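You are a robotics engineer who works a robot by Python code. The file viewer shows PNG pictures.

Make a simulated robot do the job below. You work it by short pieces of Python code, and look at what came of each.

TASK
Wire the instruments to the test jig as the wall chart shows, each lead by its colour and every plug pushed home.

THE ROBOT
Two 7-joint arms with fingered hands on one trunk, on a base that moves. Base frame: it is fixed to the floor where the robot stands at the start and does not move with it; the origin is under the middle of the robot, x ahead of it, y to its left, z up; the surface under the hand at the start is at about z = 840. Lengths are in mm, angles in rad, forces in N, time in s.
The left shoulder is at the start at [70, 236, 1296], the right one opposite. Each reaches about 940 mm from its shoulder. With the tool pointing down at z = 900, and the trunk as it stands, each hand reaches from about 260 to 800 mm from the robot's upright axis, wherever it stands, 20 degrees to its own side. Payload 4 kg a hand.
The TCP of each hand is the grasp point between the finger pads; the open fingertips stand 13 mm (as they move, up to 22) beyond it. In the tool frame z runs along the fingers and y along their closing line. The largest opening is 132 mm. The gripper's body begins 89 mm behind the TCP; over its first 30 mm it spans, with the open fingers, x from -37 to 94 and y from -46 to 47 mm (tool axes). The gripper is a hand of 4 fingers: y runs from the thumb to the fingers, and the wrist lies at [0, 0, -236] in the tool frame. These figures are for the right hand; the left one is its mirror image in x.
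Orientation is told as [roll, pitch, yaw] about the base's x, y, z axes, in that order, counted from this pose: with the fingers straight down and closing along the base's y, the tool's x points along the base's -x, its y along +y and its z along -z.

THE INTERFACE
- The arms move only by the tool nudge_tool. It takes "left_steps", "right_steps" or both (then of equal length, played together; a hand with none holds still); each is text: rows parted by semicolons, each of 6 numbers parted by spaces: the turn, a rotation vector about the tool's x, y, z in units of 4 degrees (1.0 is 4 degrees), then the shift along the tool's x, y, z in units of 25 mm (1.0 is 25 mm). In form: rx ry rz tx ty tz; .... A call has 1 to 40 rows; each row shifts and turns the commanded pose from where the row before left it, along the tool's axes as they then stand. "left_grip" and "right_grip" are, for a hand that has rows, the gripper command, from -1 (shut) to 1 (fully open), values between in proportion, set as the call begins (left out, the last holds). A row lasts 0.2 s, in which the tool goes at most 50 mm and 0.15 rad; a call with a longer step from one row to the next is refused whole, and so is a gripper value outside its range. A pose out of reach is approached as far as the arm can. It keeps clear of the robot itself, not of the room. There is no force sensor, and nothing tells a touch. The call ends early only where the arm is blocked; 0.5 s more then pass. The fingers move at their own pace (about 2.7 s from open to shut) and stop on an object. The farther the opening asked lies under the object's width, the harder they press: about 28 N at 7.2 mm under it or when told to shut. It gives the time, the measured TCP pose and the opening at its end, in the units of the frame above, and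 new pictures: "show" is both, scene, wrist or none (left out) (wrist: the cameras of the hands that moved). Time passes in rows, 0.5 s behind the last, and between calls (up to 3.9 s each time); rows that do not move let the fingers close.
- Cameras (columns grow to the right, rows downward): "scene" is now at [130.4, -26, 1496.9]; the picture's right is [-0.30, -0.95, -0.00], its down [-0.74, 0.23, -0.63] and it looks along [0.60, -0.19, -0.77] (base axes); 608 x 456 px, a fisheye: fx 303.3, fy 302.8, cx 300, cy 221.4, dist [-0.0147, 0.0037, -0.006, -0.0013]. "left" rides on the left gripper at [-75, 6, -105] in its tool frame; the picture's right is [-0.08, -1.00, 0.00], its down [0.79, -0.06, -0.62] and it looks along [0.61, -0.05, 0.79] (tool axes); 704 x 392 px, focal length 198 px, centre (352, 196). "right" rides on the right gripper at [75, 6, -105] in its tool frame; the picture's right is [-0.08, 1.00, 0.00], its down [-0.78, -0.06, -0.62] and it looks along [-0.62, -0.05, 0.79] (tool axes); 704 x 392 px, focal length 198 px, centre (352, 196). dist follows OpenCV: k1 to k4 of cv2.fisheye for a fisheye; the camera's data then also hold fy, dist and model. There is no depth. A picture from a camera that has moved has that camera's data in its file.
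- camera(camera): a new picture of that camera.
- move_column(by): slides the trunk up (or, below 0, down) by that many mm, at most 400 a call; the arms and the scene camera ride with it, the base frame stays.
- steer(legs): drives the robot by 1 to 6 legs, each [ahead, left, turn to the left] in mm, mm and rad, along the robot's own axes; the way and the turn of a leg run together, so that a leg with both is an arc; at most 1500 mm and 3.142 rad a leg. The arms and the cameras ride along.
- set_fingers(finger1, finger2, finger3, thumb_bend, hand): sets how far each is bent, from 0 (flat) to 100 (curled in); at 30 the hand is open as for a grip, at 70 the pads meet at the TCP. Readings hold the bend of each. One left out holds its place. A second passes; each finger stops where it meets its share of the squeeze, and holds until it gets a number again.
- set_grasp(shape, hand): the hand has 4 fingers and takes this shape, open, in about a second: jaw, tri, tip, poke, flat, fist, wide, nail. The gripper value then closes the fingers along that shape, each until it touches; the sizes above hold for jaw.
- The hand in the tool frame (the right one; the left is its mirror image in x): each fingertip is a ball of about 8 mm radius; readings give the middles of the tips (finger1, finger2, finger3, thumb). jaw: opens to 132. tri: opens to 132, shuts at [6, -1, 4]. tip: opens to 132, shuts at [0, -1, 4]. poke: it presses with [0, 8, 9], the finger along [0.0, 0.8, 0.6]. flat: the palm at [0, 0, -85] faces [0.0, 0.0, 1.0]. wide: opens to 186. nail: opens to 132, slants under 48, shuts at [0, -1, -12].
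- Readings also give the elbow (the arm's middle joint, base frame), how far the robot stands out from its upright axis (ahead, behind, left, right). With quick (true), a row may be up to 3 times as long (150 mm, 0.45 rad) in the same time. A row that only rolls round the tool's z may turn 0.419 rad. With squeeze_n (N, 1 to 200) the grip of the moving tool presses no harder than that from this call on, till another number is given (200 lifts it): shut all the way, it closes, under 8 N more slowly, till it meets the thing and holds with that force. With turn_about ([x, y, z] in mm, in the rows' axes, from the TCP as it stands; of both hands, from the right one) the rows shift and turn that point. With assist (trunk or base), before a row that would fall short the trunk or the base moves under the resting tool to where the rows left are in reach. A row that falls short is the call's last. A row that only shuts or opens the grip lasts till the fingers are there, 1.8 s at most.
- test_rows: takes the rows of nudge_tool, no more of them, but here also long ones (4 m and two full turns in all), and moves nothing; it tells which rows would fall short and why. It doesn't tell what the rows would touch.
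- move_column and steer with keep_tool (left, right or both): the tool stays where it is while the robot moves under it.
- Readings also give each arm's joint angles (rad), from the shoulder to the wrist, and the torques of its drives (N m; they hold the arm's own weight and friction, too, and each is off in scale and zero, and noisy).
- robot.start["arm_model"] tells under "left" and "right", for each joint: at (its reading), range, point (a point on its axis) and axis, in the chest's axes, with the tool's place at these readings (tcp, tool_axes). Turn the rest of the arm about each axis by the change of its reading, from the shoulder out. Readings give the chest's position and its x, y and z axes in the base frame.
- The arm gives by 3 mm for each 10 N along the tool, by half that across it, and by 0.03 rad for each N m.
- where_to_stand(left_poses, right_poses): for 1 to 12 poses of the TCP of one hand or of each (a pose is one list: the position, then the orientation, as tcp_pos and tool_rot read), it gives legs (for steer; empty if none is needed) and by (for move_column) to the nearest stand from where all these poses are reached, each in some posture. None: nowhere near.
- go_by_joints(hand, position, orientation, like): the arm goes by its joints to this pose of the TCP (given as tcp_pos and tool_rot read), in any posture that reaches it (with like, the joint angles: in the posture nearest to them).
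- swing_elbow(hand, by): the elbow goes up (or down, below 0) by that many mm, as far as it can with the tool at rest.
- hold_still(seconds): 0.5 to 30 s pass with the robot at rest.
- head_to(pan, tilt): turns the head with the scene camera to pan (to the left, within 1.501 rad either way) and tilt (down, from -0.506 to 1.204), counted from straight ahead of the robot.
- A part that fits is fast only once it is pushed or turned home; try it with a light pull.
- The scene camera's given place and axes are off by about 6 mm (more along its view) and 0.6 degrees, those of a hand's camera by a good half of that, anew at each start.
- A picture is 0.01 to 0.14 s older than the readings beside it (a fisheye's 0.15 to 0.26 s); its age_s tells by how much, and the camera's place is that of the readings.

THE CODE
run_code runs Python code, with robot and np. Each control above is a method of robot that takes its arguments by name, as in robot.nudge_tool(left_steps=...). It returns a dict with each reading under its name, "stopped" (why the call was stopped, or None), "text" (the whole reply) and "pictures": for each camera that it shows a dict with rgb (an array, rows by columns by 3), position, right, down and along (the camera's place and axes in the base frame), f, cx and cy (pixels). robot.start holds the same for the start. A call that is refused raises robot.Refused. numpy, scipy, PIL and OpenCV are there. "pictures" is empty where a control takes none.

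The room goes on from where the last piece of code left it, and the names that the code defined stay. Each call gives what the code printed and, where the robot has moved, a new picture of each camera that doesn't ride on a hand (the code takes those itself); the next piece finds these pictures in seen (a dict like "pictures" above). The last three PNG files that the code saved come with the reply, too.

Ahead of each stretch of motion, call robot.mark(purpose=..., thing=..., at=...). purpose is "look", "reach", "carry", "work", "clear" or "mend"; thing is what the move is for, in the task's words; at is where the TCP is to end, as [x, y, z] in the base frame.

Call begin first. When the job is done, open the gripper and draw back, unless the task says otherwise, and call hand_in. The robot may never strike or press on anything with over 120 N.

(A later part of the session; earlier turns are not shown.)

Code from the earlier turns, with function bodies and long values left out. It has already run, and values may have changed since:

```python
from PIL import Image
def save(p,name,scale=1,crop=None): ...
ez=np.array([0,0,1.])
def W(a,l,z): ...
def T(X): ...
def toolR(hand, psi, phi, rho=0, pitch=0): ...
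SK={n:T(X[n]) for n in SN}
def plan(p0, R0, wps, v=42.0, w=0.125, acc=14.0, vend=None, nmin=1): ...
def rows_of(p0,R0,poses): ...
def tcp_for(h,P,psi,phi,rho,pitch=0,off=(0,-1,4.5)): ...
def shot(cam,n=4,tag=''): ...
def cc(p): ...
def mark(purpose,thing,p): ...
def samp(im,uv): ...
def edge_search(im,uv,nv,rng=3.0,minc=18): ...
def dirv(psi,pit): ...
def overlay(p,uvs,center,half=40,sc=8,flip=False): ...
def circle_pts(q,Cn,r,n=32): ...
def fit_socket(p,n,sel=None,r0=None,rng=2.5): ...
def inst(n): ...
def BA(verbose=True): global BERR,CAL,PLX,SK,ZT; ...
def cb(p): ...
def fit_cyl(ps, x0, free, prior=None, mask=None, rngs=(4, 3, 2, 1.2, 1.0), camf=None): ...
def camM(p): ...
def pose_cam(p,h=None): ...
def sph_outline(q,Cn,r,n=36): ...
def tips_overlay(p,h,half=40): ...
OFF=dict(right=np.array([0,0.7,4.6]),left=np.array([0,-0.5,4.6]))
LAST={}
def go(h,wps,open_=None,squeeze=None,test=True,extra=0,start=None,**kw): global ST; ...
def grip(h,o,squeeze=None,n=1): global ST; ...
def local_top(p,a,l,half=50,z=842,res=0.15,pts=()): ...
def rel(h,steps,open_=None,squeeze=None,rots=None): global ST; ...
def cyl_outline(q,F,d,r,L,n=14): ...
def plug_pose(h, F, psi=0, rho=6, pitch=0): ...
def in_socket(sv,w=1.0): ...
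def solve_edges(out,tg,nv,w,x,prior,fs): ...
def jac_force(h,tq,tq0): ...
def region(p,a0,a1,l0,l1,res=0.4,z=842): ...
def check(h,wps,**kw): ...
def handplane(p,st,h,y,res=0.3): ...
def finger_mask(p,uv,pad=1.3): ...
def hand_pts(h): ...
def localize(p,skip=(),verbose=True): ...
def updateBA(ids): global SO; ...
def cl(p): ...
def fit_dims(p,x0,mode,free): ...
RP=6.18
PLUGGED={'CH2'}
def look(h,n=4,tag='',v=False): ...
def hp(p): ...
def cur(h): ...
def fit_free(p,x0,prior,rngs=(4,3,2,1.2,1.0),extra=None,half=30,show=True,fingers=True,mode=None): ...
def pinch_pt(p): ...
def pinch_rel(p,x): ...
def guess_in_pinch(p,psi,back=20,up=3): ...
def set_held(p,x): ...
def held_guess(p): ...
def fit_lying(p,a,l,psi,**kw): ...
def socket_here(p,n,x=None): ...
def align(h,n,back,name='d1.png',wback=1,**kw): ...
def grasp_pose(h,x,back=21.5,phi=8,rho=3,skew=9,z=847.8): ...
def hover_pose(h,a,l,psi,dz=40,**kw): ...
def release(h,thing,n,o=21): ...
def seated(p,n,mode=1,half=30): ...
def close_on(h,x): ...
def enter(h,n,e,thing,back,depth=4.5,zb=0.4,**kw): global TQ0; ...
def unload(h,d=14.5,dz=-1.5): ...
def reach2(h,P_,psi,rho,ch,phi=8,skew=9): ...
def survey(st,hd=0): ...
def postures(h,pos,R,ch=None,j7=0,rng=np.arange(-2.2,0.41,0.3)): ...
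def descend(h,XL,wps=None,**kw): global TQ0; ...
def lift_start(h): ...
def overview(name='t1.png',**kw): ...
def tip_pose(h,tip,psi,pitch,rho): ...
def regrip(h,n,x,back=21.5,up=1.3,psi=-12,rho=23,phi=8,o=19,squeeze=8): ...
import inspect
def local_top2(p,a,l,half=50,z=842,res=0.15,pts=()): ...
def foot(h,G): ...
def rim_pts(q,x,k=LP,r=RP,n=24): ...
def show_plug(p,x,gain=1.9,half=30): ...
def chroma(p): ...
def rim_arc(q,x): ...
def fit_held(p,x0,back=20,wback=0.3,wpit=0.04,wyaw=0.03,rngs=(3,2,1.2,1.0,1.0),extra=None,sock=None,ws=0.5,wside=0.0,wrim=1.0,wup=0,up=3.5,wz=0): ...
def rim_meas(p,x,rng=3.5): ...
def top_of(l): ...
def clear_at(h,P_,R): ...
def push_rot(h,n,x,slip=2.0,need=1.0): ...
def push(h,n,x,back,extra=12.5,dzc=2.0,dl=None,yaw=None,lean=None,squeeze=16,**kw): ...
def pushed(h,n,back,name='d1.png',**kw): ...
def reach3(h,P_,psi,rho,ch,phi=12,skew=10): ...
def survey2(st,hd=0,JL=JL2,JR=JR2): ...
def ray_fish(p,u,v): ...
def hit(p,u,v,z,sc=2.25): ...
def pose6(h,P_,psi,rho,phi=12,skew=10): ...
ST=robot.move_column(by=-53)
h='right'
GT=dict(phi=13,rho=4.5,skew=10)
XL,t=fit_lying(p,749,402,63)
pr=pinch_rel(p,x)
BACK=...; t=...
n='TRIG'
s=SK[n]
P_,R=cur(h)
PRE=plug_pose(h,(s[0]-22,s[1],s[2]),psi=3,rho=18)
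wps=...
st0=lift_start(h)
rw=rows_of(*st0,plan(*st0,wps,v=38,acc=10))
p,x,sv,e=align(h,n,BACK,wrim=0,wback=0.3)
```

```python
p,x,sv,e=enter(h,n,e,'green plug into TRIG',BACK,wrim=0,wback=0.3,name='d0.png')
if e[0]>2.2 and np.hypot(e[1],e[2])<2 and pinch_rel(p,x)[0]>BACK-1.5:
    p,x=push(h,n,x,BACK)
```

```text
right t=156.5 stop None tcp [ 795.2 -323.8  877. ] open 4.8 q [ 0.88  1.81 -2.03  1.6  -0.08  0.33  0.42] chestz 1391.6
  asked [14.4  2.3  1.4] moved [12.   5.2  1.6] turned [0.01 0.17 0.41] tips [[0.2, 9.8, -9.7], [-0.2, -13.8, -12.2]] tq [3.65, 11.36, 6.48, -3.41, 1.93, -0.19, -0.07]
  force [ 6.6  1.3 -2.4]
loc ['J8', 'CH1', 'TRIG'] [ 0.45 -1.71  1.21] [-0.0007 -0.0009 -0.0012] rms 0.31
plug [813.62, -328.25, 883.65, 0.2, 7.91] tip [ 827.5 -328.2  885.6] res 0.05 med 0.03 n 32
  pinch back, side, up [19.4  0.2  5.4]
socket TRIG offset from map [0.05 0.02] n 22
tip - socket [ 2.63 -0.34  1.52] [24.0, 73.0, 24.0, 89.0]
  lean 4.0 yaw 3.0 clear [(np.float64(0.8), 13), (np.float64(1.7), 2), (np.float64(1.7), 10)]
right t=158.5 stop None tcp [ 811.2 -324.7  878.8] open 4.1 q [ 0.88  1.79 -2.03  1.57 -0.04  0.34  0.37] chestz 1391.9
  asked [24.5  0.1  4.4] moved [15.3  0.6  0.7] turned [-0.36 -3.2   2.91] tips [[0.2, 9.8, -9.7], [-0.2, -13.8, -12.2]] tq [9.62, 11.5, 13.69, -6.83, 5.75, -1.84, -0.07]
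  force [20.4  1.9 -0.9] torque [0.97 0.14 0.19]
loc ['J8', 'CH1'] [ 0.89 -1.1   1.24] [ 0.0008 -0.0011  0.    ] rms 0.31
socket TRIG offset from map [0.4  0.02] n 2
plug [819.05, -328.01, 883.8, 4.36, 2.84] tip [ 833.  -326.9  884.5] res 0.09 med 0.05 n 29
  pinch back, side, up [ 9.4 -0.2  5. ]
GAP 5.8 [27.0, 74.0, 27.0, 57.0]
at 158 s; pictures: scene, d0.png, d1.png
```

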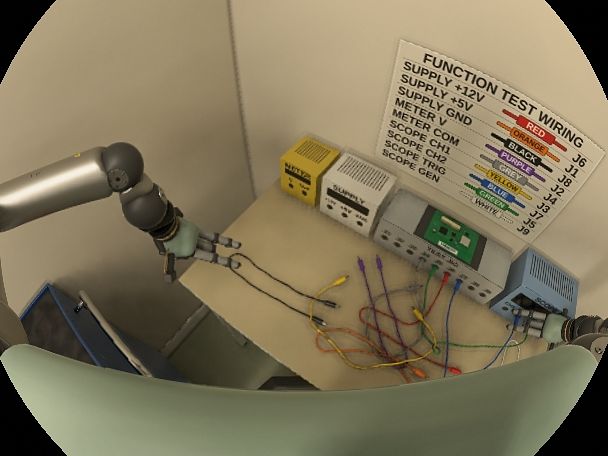

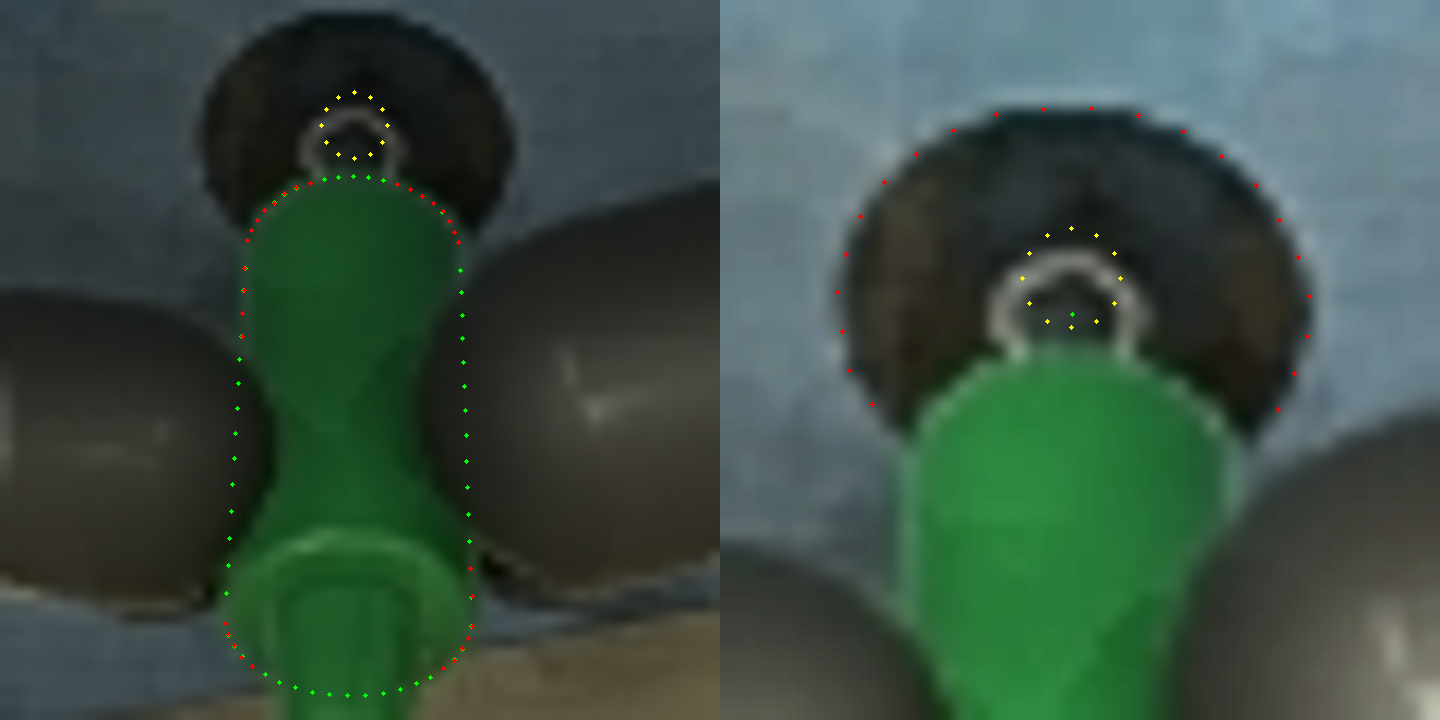

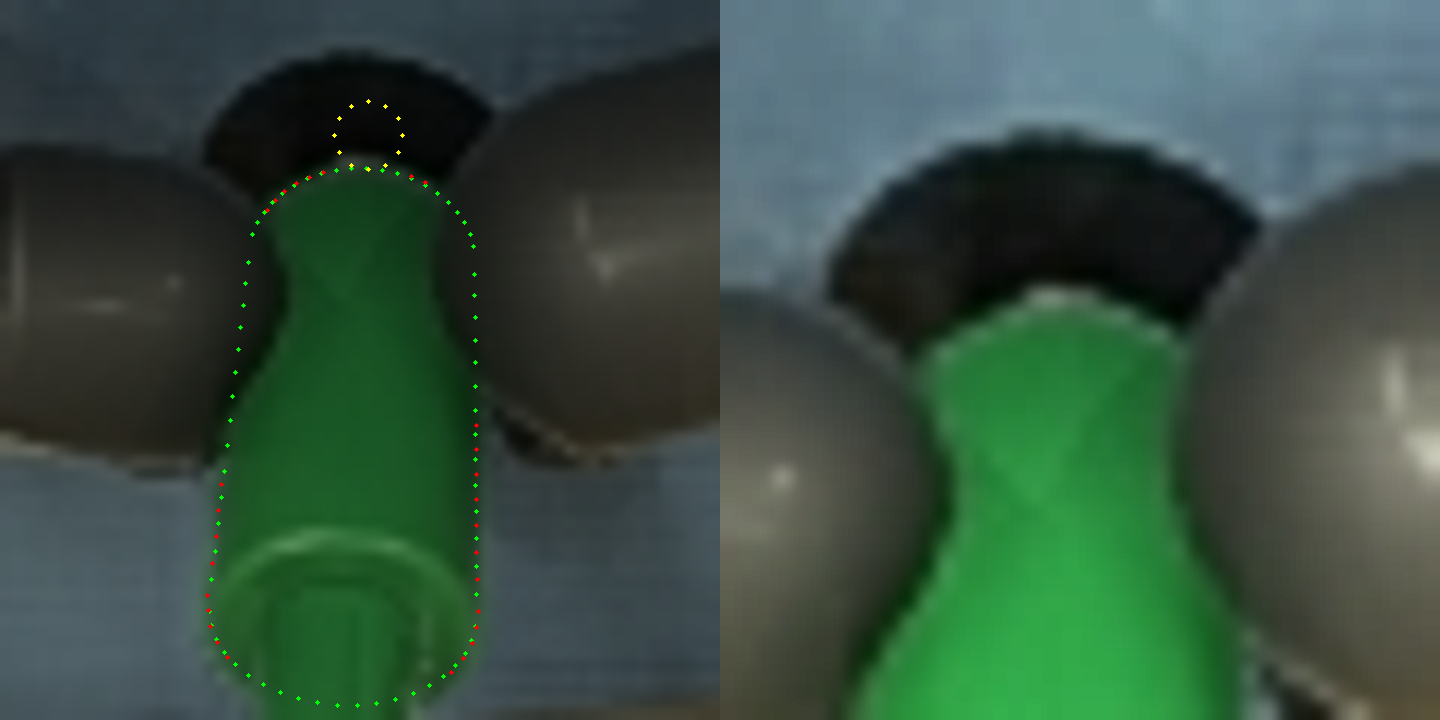

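```python
mark('mend','green plug into TRIG',cur(h)[0]+W(-11,0,-4))
rel(h,[(-5,0,-0.5),(-6,0,-1.5),(-6,0,-2.5),(-4,0,-1.5)],open_=18)
p=look(h,v=True);sv=socket_here(p,n,x)[0];x,t=fit_held(p,x,back=21,wback=0,sock=sv,ws=0.7,wrim=0)
Image.fromarray(t).save('d1.png');print(clear_at(h,*cur(h))[:4])
```

```text
right t=159.7 stop None tcp [ 800.2 -322.4  875.6] open 20.1 q [ 0.87  1.81 -2.05  1.61  0.01  0.31  0.36] chestz 1386.3
  asked [-21.   0.  -6.] moved [-9.3  3.5 -4.4] turned [ 0.3  -0.82  0.23] tips [[0.4, 18.1, -10.4], [0.2, -20.5, -13.4]] tq [1.16, 12.74, 4.07, -2.42, 0.58, 0.28, -0.05]
loc ['J1', 'J2', 'J3', 'CH1', 'TRIG'] [-0.46 -1.63  0.2 ] [-0.0012  0.     -0.0008] rms 0.70
socket TRIG offset from map [0.03 0.07] n 21
plug [817.85, -327.72, 884.31, -2.03, 2.76] tip [ 831.8 -328.2  885. ] res 0.11 med 0.07 n 54
  pinch back, side, up [18.5 -0.8  1.7]
[(np.float64(7.226393863910289), 13), (np.float64(8.421135546490973), 14), (np.float64(9.048856507072628), 10), (np.float64(13.031625524512037), 3)]
at 160 s; pictures: scene, d1.png
```

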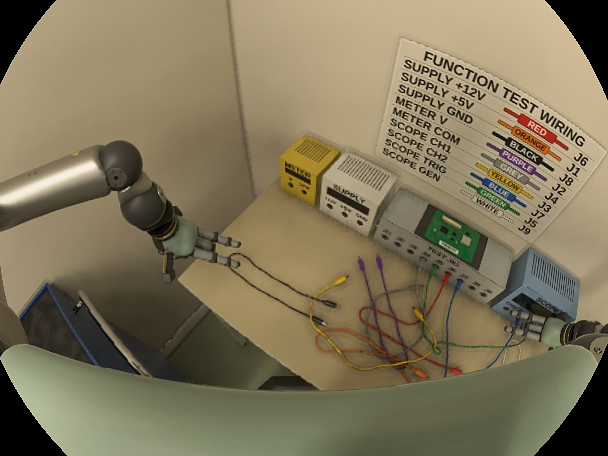

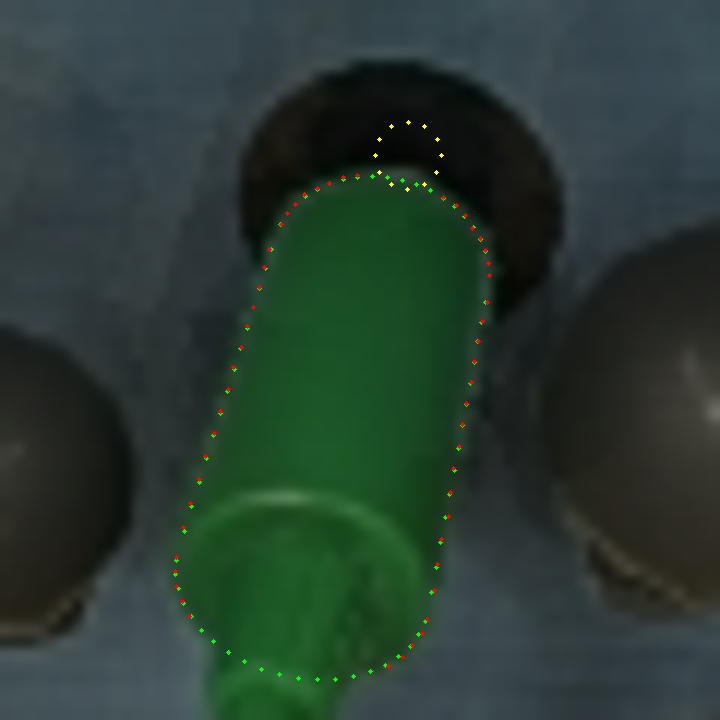

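```python
rel(h,[(-3.2,0.3,-1.0)])
rel(h,[(0,0,0)]*2,open_=0,squeeze=12)
TQ0=ST[h+'_joint torques']
p=look(h,v=True);sv=socket_here(p,n,x)[0];x,t=fit_held(p,x,back=21,wback=0,sock=sv,ws=0.7,wrim=0);set_held(p,x);BACK=pinch_rel(p,x)[0]
mark('work','green plug into TRIG',cur(h)[0]+W(8,0,0))
if 19<BACK<24: p,x=push(h,n,x,BACK,dzc=1.5,squeeze=18)
```

```text
right t=160.4 stop None tcp [ 798.5 -322.6  874.4] open 19.3 q [ 0.87  1.81 -2.05  1.61  0.02  0.31  0.36] chestz 1386.3
  asked [-3.2  0.3 -1. ] moved [-2.9  2.8 -1.1] turned [ 0.03 -0.03 -0.04] tips [[0.8, 17.4, -10.9], [0.3, -19.1, -13.2]] tq [0.91, 11.74, 3.8, -2.19, 0.72, 0.11, -0.01]
right t=161.9 stop None tcp [ 798.6 -322.6  874.3] open 8.5 q [ 0.87  1.81 -2.05  1.61  0.02  0.31  0.36] chestz 1386.3
  asked [0. 0. 0.] moved [ 0.1 -0.  -0.2] turned [ 0.01  0.03 -0.03] tips [[-1.1, 10.7, -11.0], [-0.9, -13.6, -12.3]] tq [1.14, 12.64, 4.0, -2.33, 0.71, 0.18, -0.07]
loc ['J1', 'J2', 'J8', 'CH1', 'TRIG'] [ 0.07 -2.38  0.03] [-0.0004  0.0001  0.0006] rms 0.49
socket TRIG offset from map [0.07 0.04] n 19
plug [819.63, -327.72, 883.85, -0.76, 4.77] tip [ 833.6 -327.9  885. ] res 0.11 med 0.05 n 30
  pinch back, side, up [23.  -0.3  1.4]
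  lean 0.0 yaw 0.0 clear [(np.float64(3.0), 13), (np.float64(4.2), 14), (np.float64(4.6), 10)]
right t=163.4 stop None tcp [ 806.3 -323.7  874.6] open 7.3 q [ 0.87  1.8  -2.03  1.58 -0.02  0.33  0.37] chestz 1386.7
  asked [17.7 -0.2  3. ] moved [6.7 1.7 1.2] turned [-0.04  0.58 -0.03] tips [[-1.1, 10.7, -11.0], [-0.6, -13.3, -12.7]] tq [7.26, 14.23, 11.17, -6.8, 4.38, -2.05, -0.12]
  force [14.4 -1.2  2.3] torque [-0.26 -0.47 -0.22]
loc none
socket TRIG offset from map [ 2.96 -0.65] n 7
plug [825.82, -324.86, 883.52, 0.09, 2.62] tip [ 839.8 -324.8  884.2] res 0.15 med 0.05 n 28
  pinch back, side, up [22.4 -0.7  2.6]
GAP -1.0 [25.0, 73.0, 18.0, 90.0]
at 164 s; pictures: scene, d1.png
```

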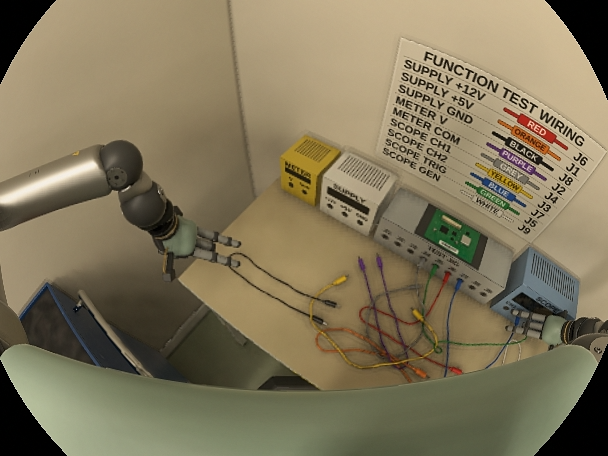

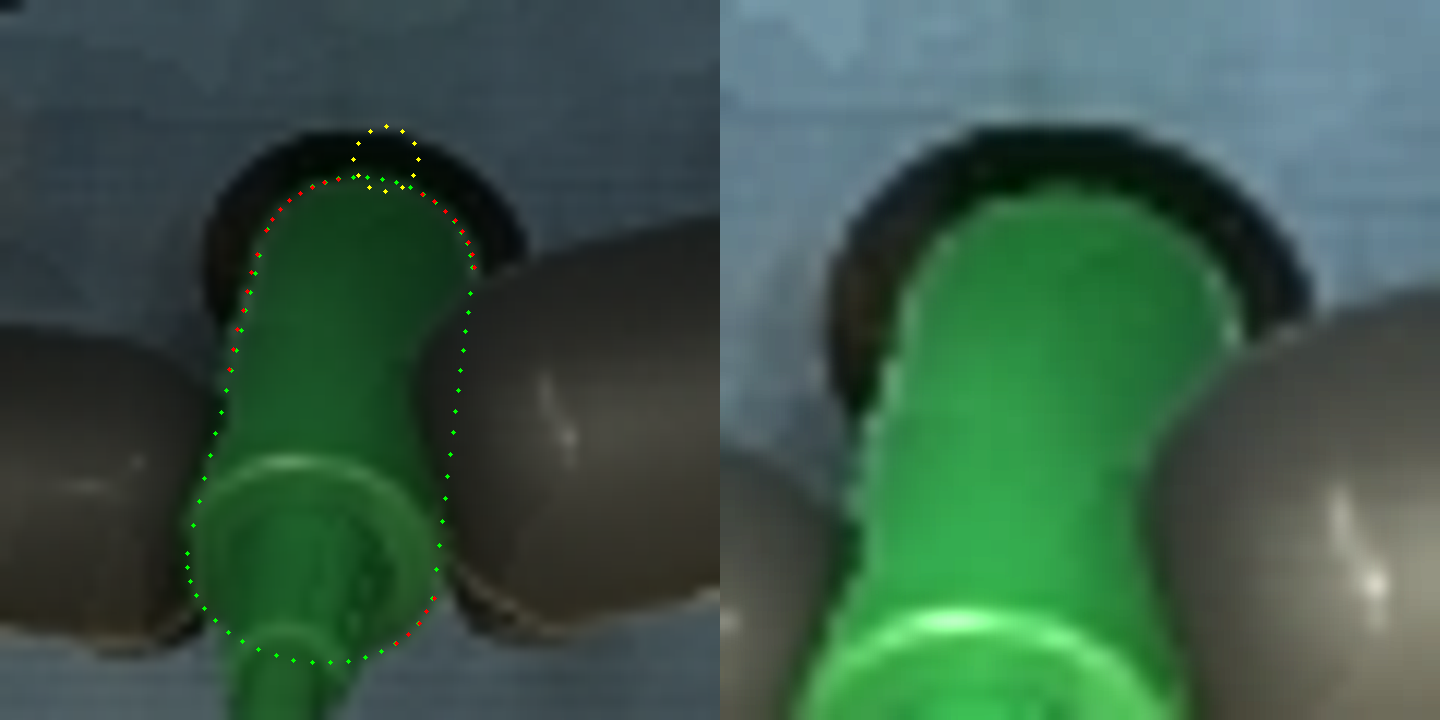

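```python
src=inspect.getsource(localize)
src=src.replace("def localize(p,skip=(),verbose=True):","def localize(p,skip=(),verbose=True,b0=None):").replace("q0=cc(p);im=p['rgb'].astype(float);b=np.zeros(6);h=p['cam']",
 "q0=cc(p);im=p['rgb'].astype(float);b0=np.zeros(6) if b0 is None else b0;b=b0.copy();h=p['cam']").replace("b[:3]/0.8,b[3:]/0.002","(b-b0)[:3]/0.8,(b-b0)[3:]/0.002")
exec(src)
PB={'right':(p['position'],np.r_[W(0,-2,0),0,0,0])}
def look(h,n=4,tag='',v=False):
    p=shot(h,n,tag);b0=None
    if h in PB and np.linalg.norm(PB[h][0]-p['position'])<120:b0=PB[h][1]*0.85
    p['b']=localize(p,skip=PLUGGED,verbose=v,b0=b0);LAST[h]=p
    if len(p['good'])>=2:PB[h]=(p['position'],p['b'])
    return p
unload(h,d=13,dz=-1.5)
p,x=pushed(h,n,23)
if SK[n][0]-x[0]<1.0:
    release(h,'green plug in TRIG',n,o=21)
ps=shot('scene',16)
Image.fromarray(local_top(ps,680,-20,half=110,res=0.22)).save('t1.png')
```

```text
right t=164.5 stop None tcp [ 805.3 -323.5  876.2] open 7.3 q [ 0.86  1.81 -2.04  1.6   0.01  0.32  0.37] chestz 1386.8
  asked [-13.   -0.   -1.5] moved [-0.8 -0.7 -0.7] turned [ 0.01 -0.6  -0.02] tips [[-1.1, 10.7, -11.0], [0.3, -14.4, -12.7]] tq [0.86, 12.64, 4.29, -1.86, 0.64, 0.73, -0.12]
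  force [-1.2  0.6  1.7]
loc ['J1', 'J2', 'J8', 'CH1', 'TRIG'] [ 0.21 -1.6   1.09] [ 0.0001 -0.0008  0.0003] rms 0.87
socket TRIG offset from map [0.03 0.03] n 16
plug [825.59, -327.78, 884.19, -0.45, 1.62] tip [ 839.6 -327.9  884.6] res 0.17 med 0.13 n 31
  pinch back, side, up [22.7 -1.1  1.9]
GAP -0.7 [25.0, 73.0, 18.0, 90.0]
right t=166.1 stop None tcp [ 803.4 -323.1  875.5] open 21.9 q [ 0.86  1.81 -2.04  1.61  0.    0.32  0.36] chestz 1386.6
  asked [0. 0. 0.] moved [-1.6  2.3 -0.8] turned [-0.04  0.03  0.14] tips [[0.2, 18.6, -11.5], [0.5, -19.8, -13.1]] tq [1.41, 12.28, 4.05, -2.32, 0.67, 0.18, -0.04]
at 166 s; pictures: scene, d1.png, t1.png
```

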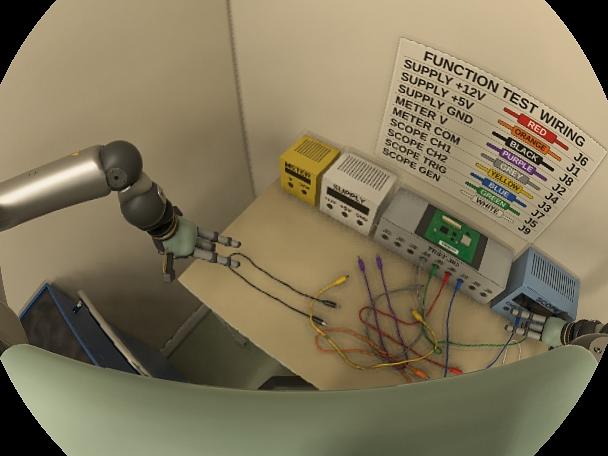

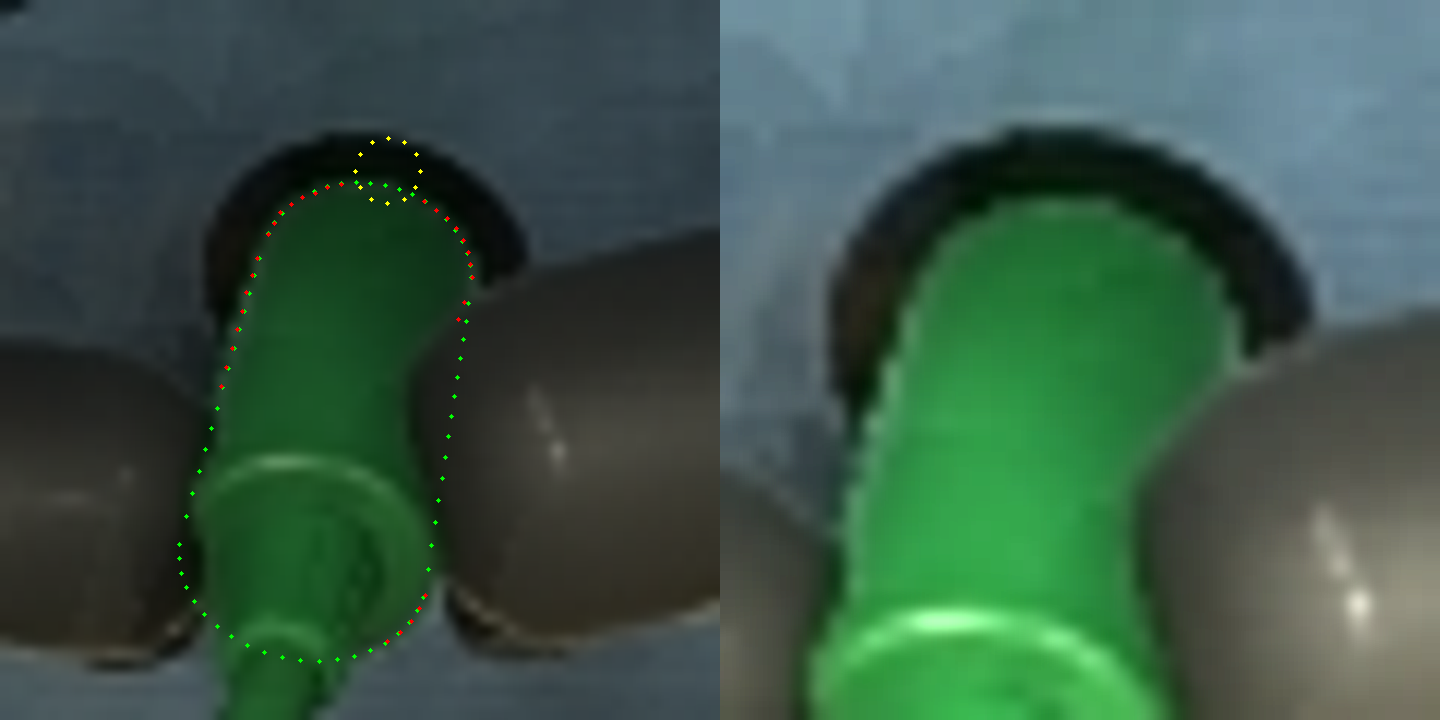

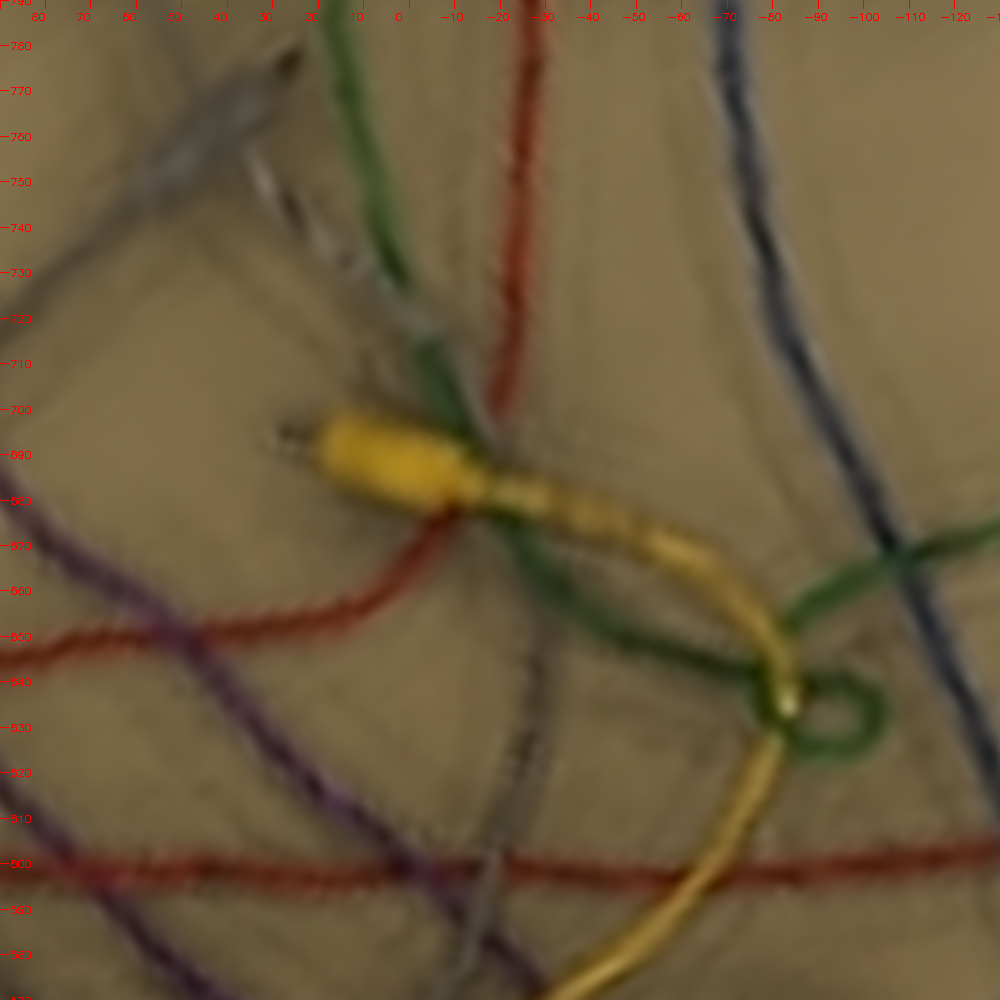

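```python
P_,R=cur(h);H=hover_pose(h,689,5,76,dz=48,**GT)
wps=[(P_+W(-14,-3,26),R),(W(745,-240,935),toolR(h,38,14,12)),(H[0]+W(8,-70,25),toolR(h,74,13,6)),H];check(h,wps)
mark('reach','yellow plug',H[0]-44*ez)
go(h,wps,open_=19,v=45,acc=14)
p=look(h,v=True);save(p,'r1.png',2)
x,t=fit_free(p,[692,17,847,76,-18],lambda y:np.array([(y[2]-840-RP*np.cos(np.radians(y[4])))*0.3]));Image.fromarray(t).save('d1.png')
```

```text
clearance panel 10.4 (0, 13) of 14 bench 35.3
right t=169.4 stop None tcp [686.9  -1.1 885.5] open 19.1 q [ 0.84  1.38 -1.51  2.13 -0.84 -0.31 -0.32] chestz 1388.3
  rows 14 err [2.3 0.1 1.3] [-0.0043 -0.0041 -0.0007] tips [[0.1, 18.5, -10.8], [0.0, -18.3, -11.6]]
loc ['P5', 'GND', 'J1'] [ 0.1  -0.36 -1.02] [-0.0006  0.0007 -0.0008] rms 0.45
plug [691.06, 17.15, 846.15, 66.57, -18.26] tip [696.3  29.3 841.8] res 0.21 med 0.08 n 54
at 169 s; pictures: scene, r1.png, d1.png
```

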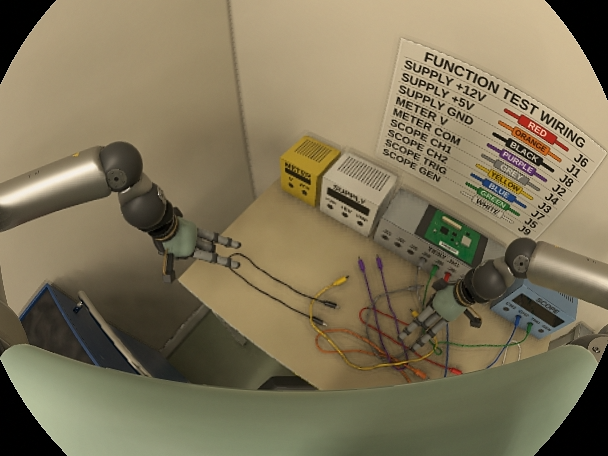

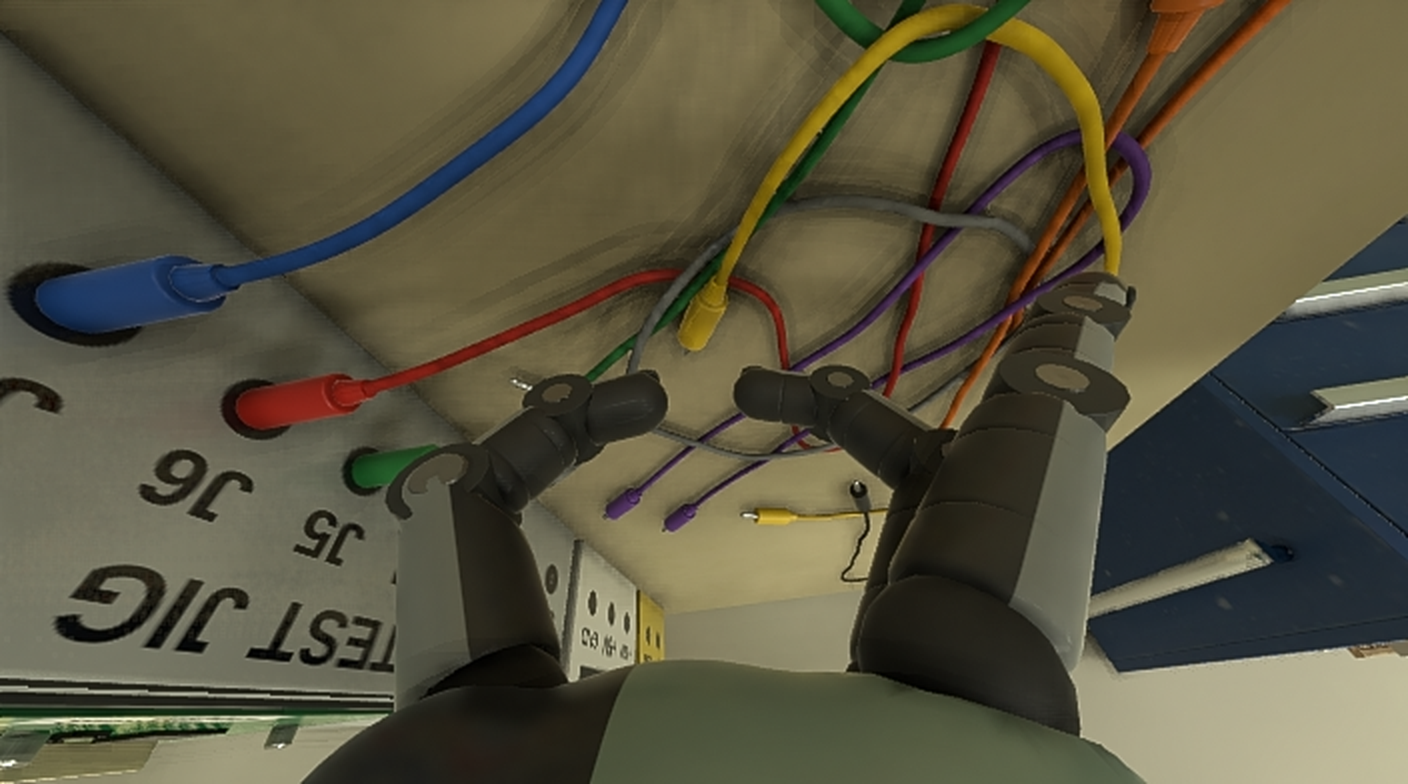

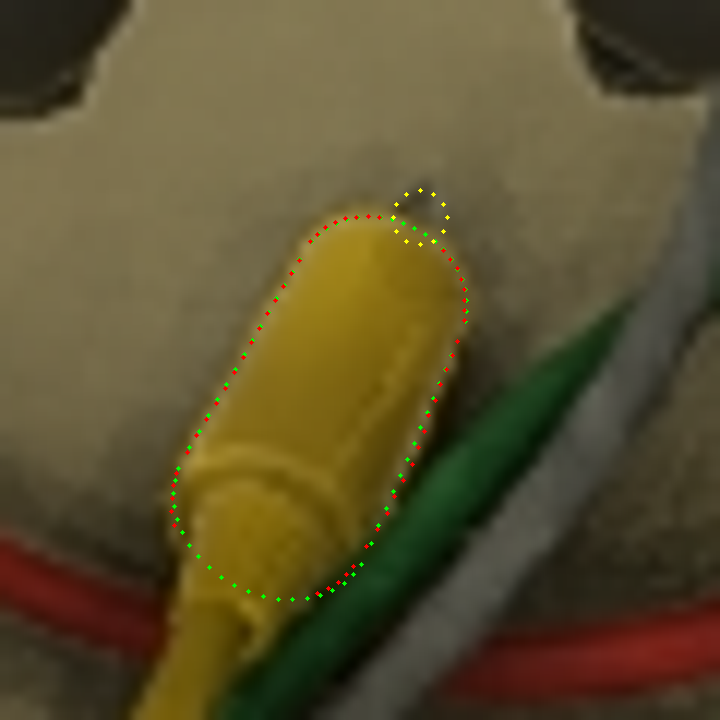

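```python
def wray(p,u,v,sc=2):
    q=cl(p);u=(u+.5)/sc-.5;v=(v+.5)/sc-.5
    r=q['along']+(u-q['cx'])/q['f']*q['right']+(v-q['cy'])/q['f']*q['down'];return q['position'],r/np.linalg.norm(r)
def tri_curve(p,pts,ps,curve,z0=842):
    o2=cc(ps)['position'];C=np.array(curve,float);s=np.linspace(0,len(C)-1,300);C=np.c_[np.interp(s,range(len(C)),C[:,0]),np.interp(s,range(len(C)),C[:,1])]
    out=[]
    for u,v in pts:
        o,r=wray(p,u,v);best=None
        for z in np.arange(838,900,0.5):
            X=o+r*(z-o[2])/r[2];Y=T(o2+(X-o2)*(z0-o2[2])/(X[2]-o2[2]));d=np.linalg.norm(C-Y[:2],axis=1).min()
            if best is None or d<best[0]:best=(d,T(X))
        out.append(best[1]);print(np.round(best[1],1),'%.1f'%best[0],end=' | ')
    print();return np.array(out)
GC=tri_curve(p,[(760,220),(720,262),(690,295),(660,328),(630,350),(600,370)],ps,[(645,-60),(650,-45),(660,-31),(675,-22),(690,-13),(705,-7),(730,2),(760,9),(790,15)])
YC=tri_curve(p,[(780,207),(730,238),(690,272),(660,305),(640,345),(632,372)],ps,[(620,-26),(650,-29),(675,-25),(695,-18),(710,-10),(725,2),(740,22),(760,38),(790,52)])
RC=tri_curve(p,[(600,295),(660,274),(750,287),(778,320),(787,360)],ps,[(780,-26),(740,-24),(700,-20),(680,-12),(665,0),(657,10),(652,30),(650,50)])
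for k in (0,10,16,21,27,36): print(k,np.round(T(W(*x[:3])-k*dirv(x[3],x[4])),1))
```

```text
[660.7 -28.3 846.5] 0.2 | [675.6 -17.9 850. ] 0.1 | [687.8  -9.1 853.5] 0.3 | [700.5  -1.9 860. ] 0.1 | [713.3   3.9 862.5] 0.2 | [726.1   8.2 866. ] 0.2 | 
[653.1 -28.8 841.5] 0.3 | [671.1 -24.3 847. ] 0.3 | [686.2 -17.4 852. ] 0.1 | [698.7  -9.3 856.5] 0.2 | [708.9   1.9 863. ] 0.2 | [714.3  10.5 867.5] 0.3 | 
[716.9 -19.  858.5] 0.2 | [696.5 -18.3 851.5] 0.2 | [ 6.65e+02 -2.00e-01  8.43e+02] 0.2 | [658.    1.9 862. ] 0.2 | [660.3  -3.7 887. ] 0.1 | 
0 [691.1  17.2 846.1]
10 [687.3   8.4 849.3]
16 [685.    3.2 851.2]
21 [683.1  -1.1 852.7]
27 [680.9  -6.4 854.6]
36 [677.5 -14.2 857.4]
at 169 s; pictures: none, as the robot has not moved
```

```python
def gp(a,l,z,psi=76,phi=5,rho=6): return tcp_for(h,(a,l,z),psi,phi,rho,off=OFF[h])
wps=[gp(686,40,882,psi=80,phi=8),gp(690,46,859,psi=78),gp(692.5,24,852.8),gp(683.5,-0.5,852.8)]
check(h,wps);TQ0=ST[h+'_joint torques']
mark('reach','yellow plug',wps[-1][0])
go(h,wps,open_=24,v=16,acc=7)
print('  force',jac_force(h,ST[h+'_joint torques'],TQ0)[0])
p=look(h,v=True);save(p,'r1.png',2)
x,t=fit_free(p,x,lambda y:np.array([(y[2]-840-RP*np.cos(np.radians(y[4])))*0.3]),rngs=(6,4,3,2,1.2,1));Image.fromarray(t).save('d1.png');print(pinch_rel(p,x))
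```

```text
clearance panel 59.1 (3, 14) of 6 bench 0.5
right t=171.7 stop None tcp [679.1   3.9 840.7] open 22.2 q [ 0.8   1.22 -1.51  2.01 -0.93 -0.38 -0.1 ] chestz 1388.2
  rows 10 err [-1.6  3.4 -0.2] [ 0.0072 -0.0021  0.0015] tips [[0.1, 20.0, -11.1], [0.0, -22.1, -11.8]]
  force [-0.6 -1.7  0.1]
loc none
plug [692.49, 17.44, 846.67, 70.9, -6.82] tip [697.   30.6 845. ] res 0.07 med 0.04 n 54
[18.00661316  5.76605438  1.7620166 ]
at 172 s; pictures: scene, r1.png, d1.png
```

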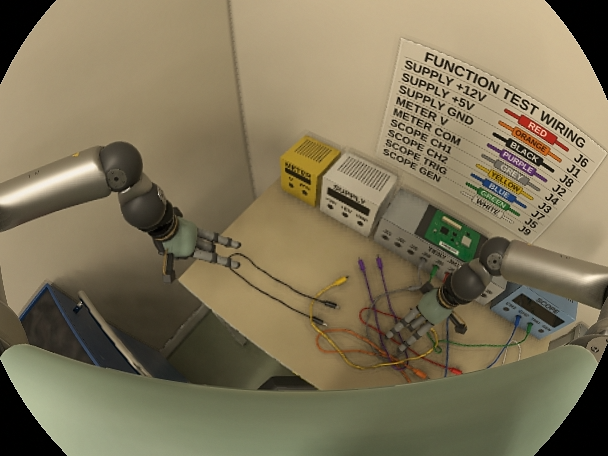

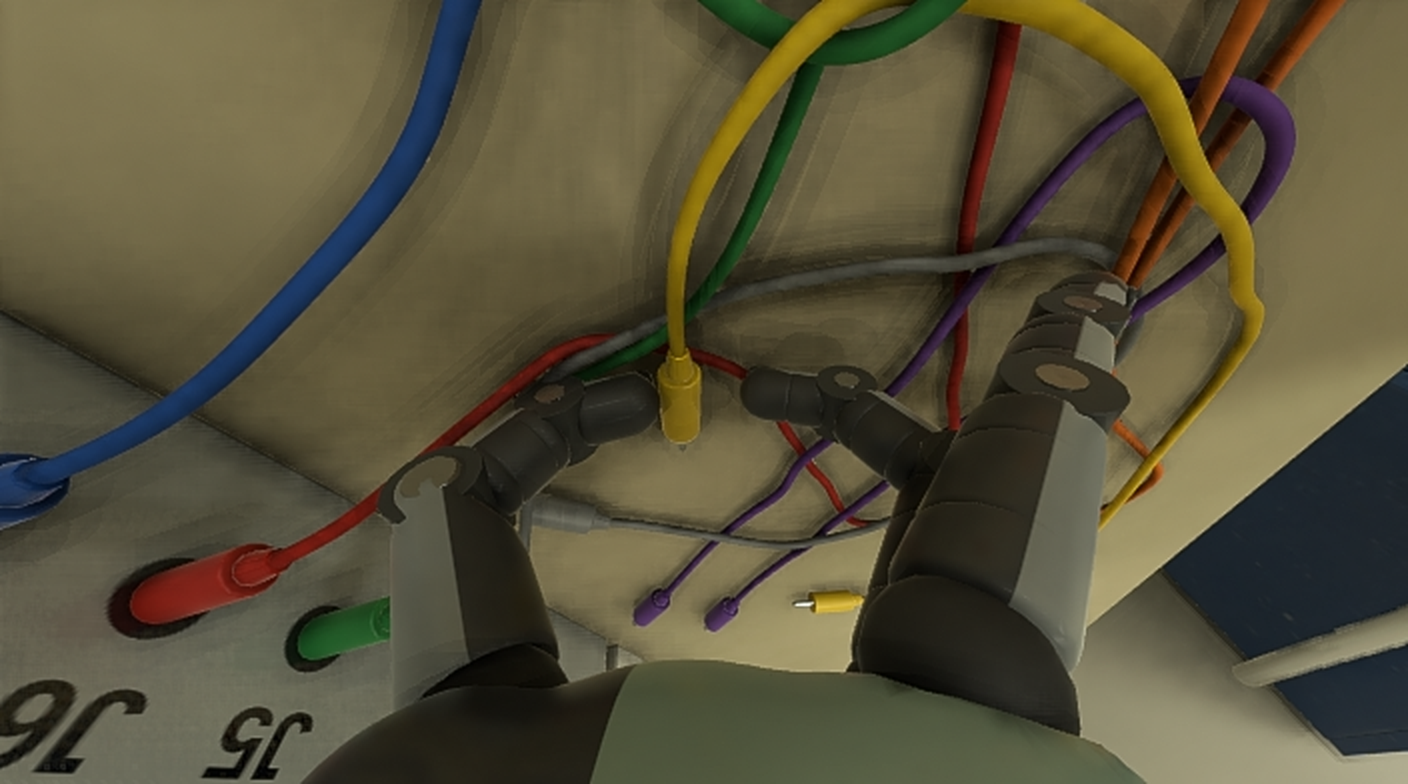

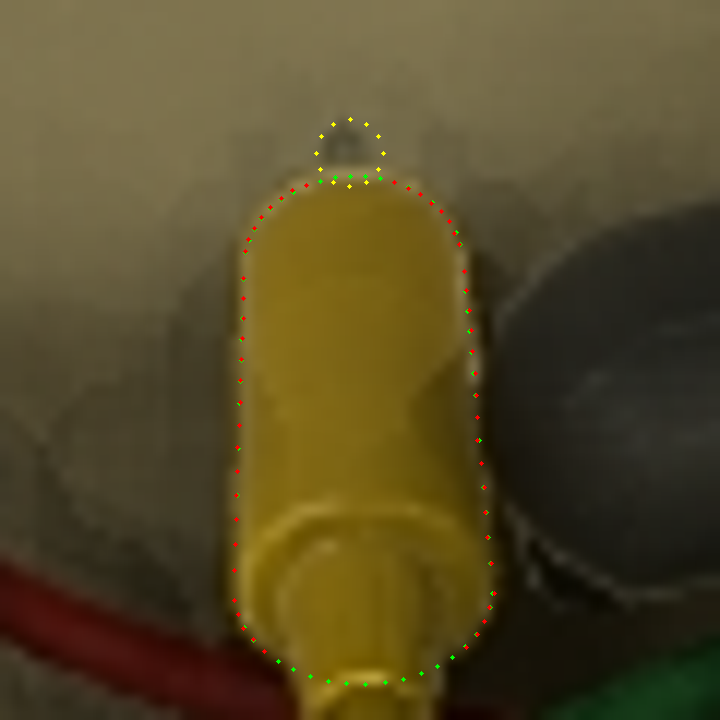

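```python
ax=T(np.cross(dirv(71,0),ez))
rel(h,[(2,-2.2,-0.3),(1.9,-2.2,-0.3)],rots=[ax*1.5+[0,0,2]]*2)
p=look(h);x,t=fit_free(p,x,lambda y:np.array([(y[2]-840-RP*np.cos(np.radians(y[4])))*0.3]));pr=pinch_rel(p,x);print(np.round(pr,1))
if abs(pr[1])<3 and 19.5<pr[0]<23.5:
    rel(h,[(0,0,0)]*4,open_=0,squeeze=5)
    p=look(h);x,t=fit_held(p,x,back=pr[0],wback=0.5,wrim=0);set_held(p,x);BACK=pinch_rel(p,x)[0]
Image.fromarray(t).save('d1.png');save(p,'r1.png',2)
```

```text
right t=172.5 stop None tcp [682.8  -1.6 841.9] open 23.6 q [ 0.78  1.26 -1.51  2.02 -0.86 -0.36 -0.23] chestz 1388.2
  asked [ 3.9 -4.4 -0.6] moved [ 3.7 -4.3  0.1] turned [ 2.62 -1.11  3.8 ] tips [[0.1, 20.0, -11.1], [0.3, -22.2, -13.6]] tq [8.75, 8.11, 5.19, 1.8, -0.18, -0.15, 0.02]
plug [693.66, 16.93, 845.67, 72.72, -7.99] tip [697.8  30.2 843.7] res 0.07 med 0.02 n 54
[21.8  2.3  2.2]
right t=174.4 stop None tcp [682.8  -1.3 842.3] open 6.8 q [ 0.78  1.26 -1.51  2.02 -0.86 -0.36 -0.23] chestz 1388.3
  asked [0. 0. 0.] moved [-0.2  0.7  1.4] turned [ 0.03  0.14 -0.14] tips [[-0.1, 9.9, -10.5], [0.0, -16.4, -11.6]] tq [9.46, 7.91, 5.45, 1.47, -0.18, -0.19, -0.03]
plug [692.97, 17.73, 844.1, 72.12, -6.08] tip [697.2  31.  842.6] res 0.11 med 0.05 n 33
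  pinch back, side, up [21.6 -0.4  3.7]
at 175 s; pictures: scene, d1.png, r1.png
```

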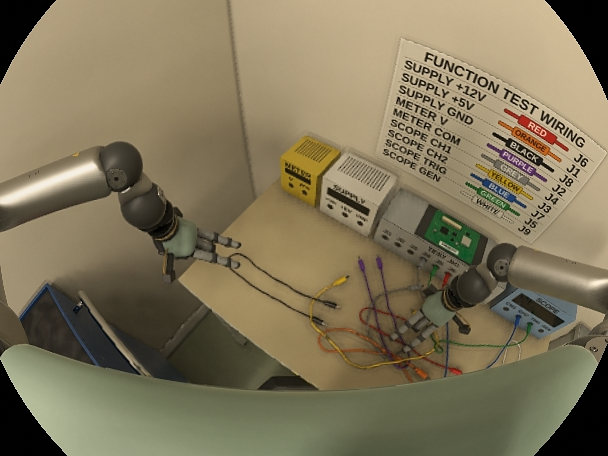

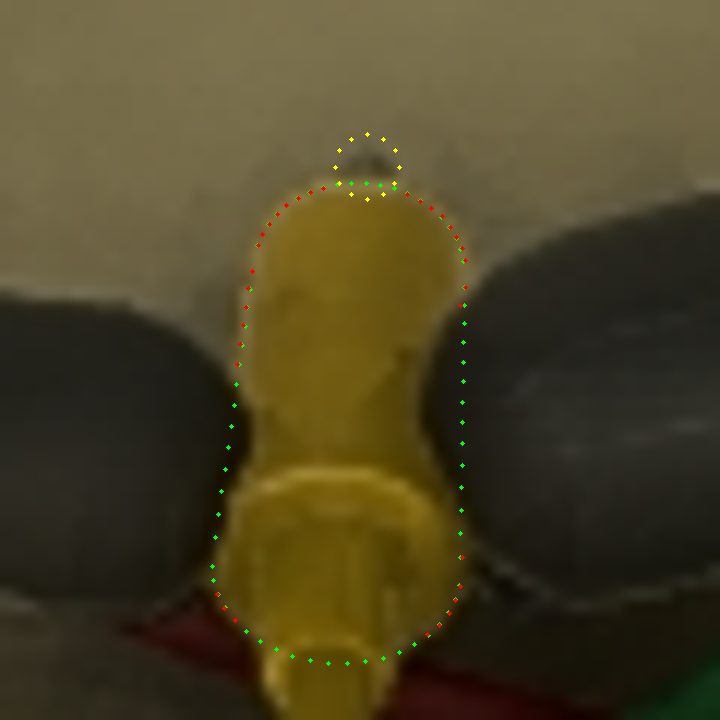

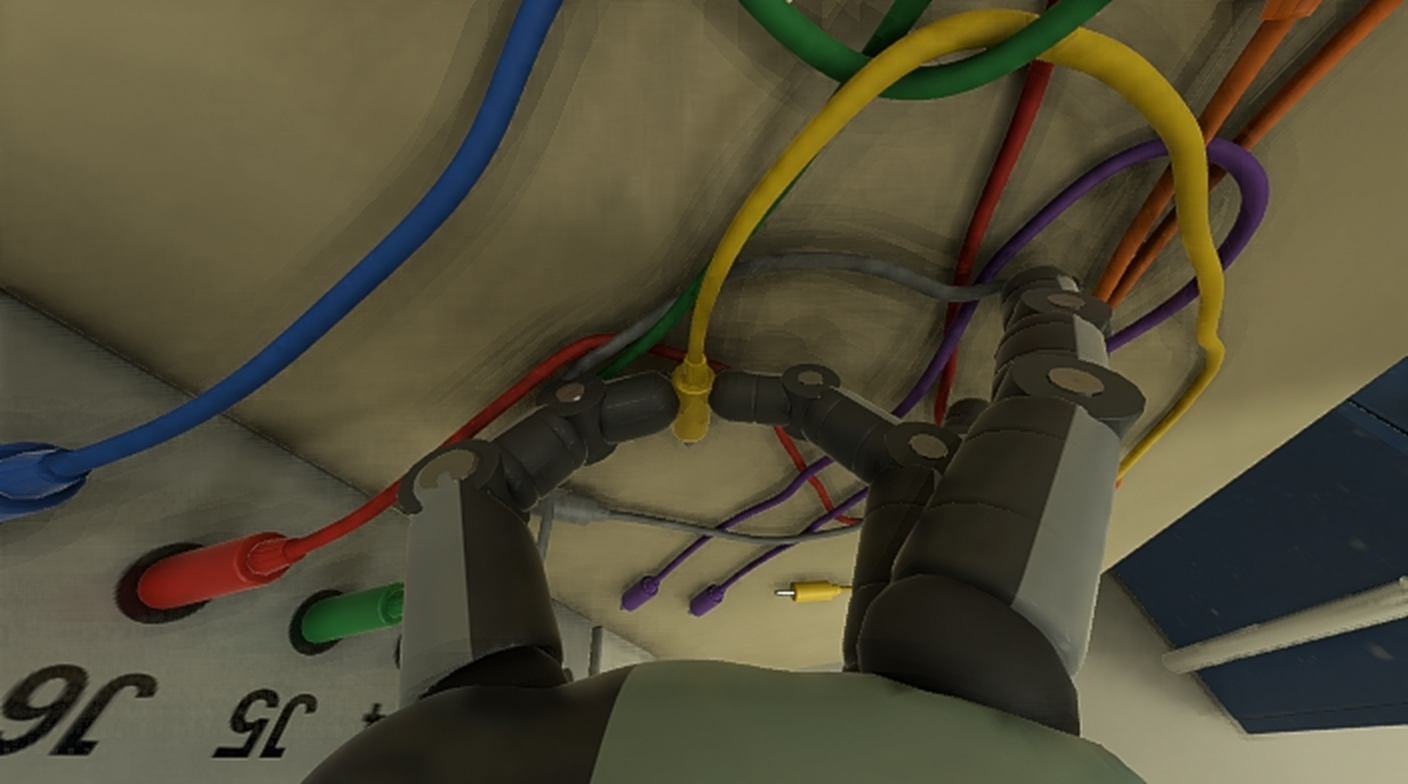

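```python
x[2]+=0.8;set_held(p,x)
n='CH1';s=SK[n];P_,R=cur(h)
PRE=plug_pose(h,(s[0]-21,s[1],s[2]),psi=2,rho=-7)
wps=[(P_+W(0,6,20),R),plug_pose(h,(712,-15,912),psi=45,rho=8),plug_pose(h,(730,-130,918),psi=-8,rho=4),plug_pose(h,(762,-222,906),psi=-12,rho=-3),plug_pose(h,(792,-228,888),psi=0,rho=-7),PRE]
check(h,wps);print([(round(a,1),i) for a,i in clear_at(h,PRE[0]+W(22,0,0),PRE[1])[:4]]);foot(h,PRE)
mark('carry','yellow plug to CH1',PRE[0])
go(h,wps,v=36,acc=10,squeeze=6)
p,x,sv,e=align(h,n,BACK,wrim=0,wback=0.5)
save(p,'r1.png',2)
```

```text
clearance panel 6.5 (18, 17) of 19 bench 10.3
[(np.float64(3.2), 10), (np.float64(4.4), 13), (np.float64(4.7), 2), (np.float64(5.8), 14)]
right t=179.0 stop None tcp [ 783.8 -229.   877.8] open 5.7 q [ 0.6   1.69 -1.48  1.99 -0.59 -0.45  0.59] chestz 1388.9
  rows 20 err [ 0.9 -1.8  1. ] [0.0045 0.0034 0.0028] tips [[-0.1, 9.9, -10.5], [0.1, -15.3, -12.4]]
loc ['CH1', 'GEN'] [-0.13 -0.99 -0.09] [-0.0013  0.0001 -0.0004] rms 0.08
plug [804.6, -229.54, 884.61, 3.96, 2.41] tip [ 818.6 -228.6  885.2] res 0.06 med 0.02 n 32
  pinch back, side, up [21.4 -0.   4.6]
socket CH1 offset from map [-0.   -0.05] n 23
tip - socket [-6.29 -1.24  1.21] [26.0, 74.0, 18.0, 57.0]
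at 179 s; pictures: scene, d1.png, r1.png
```

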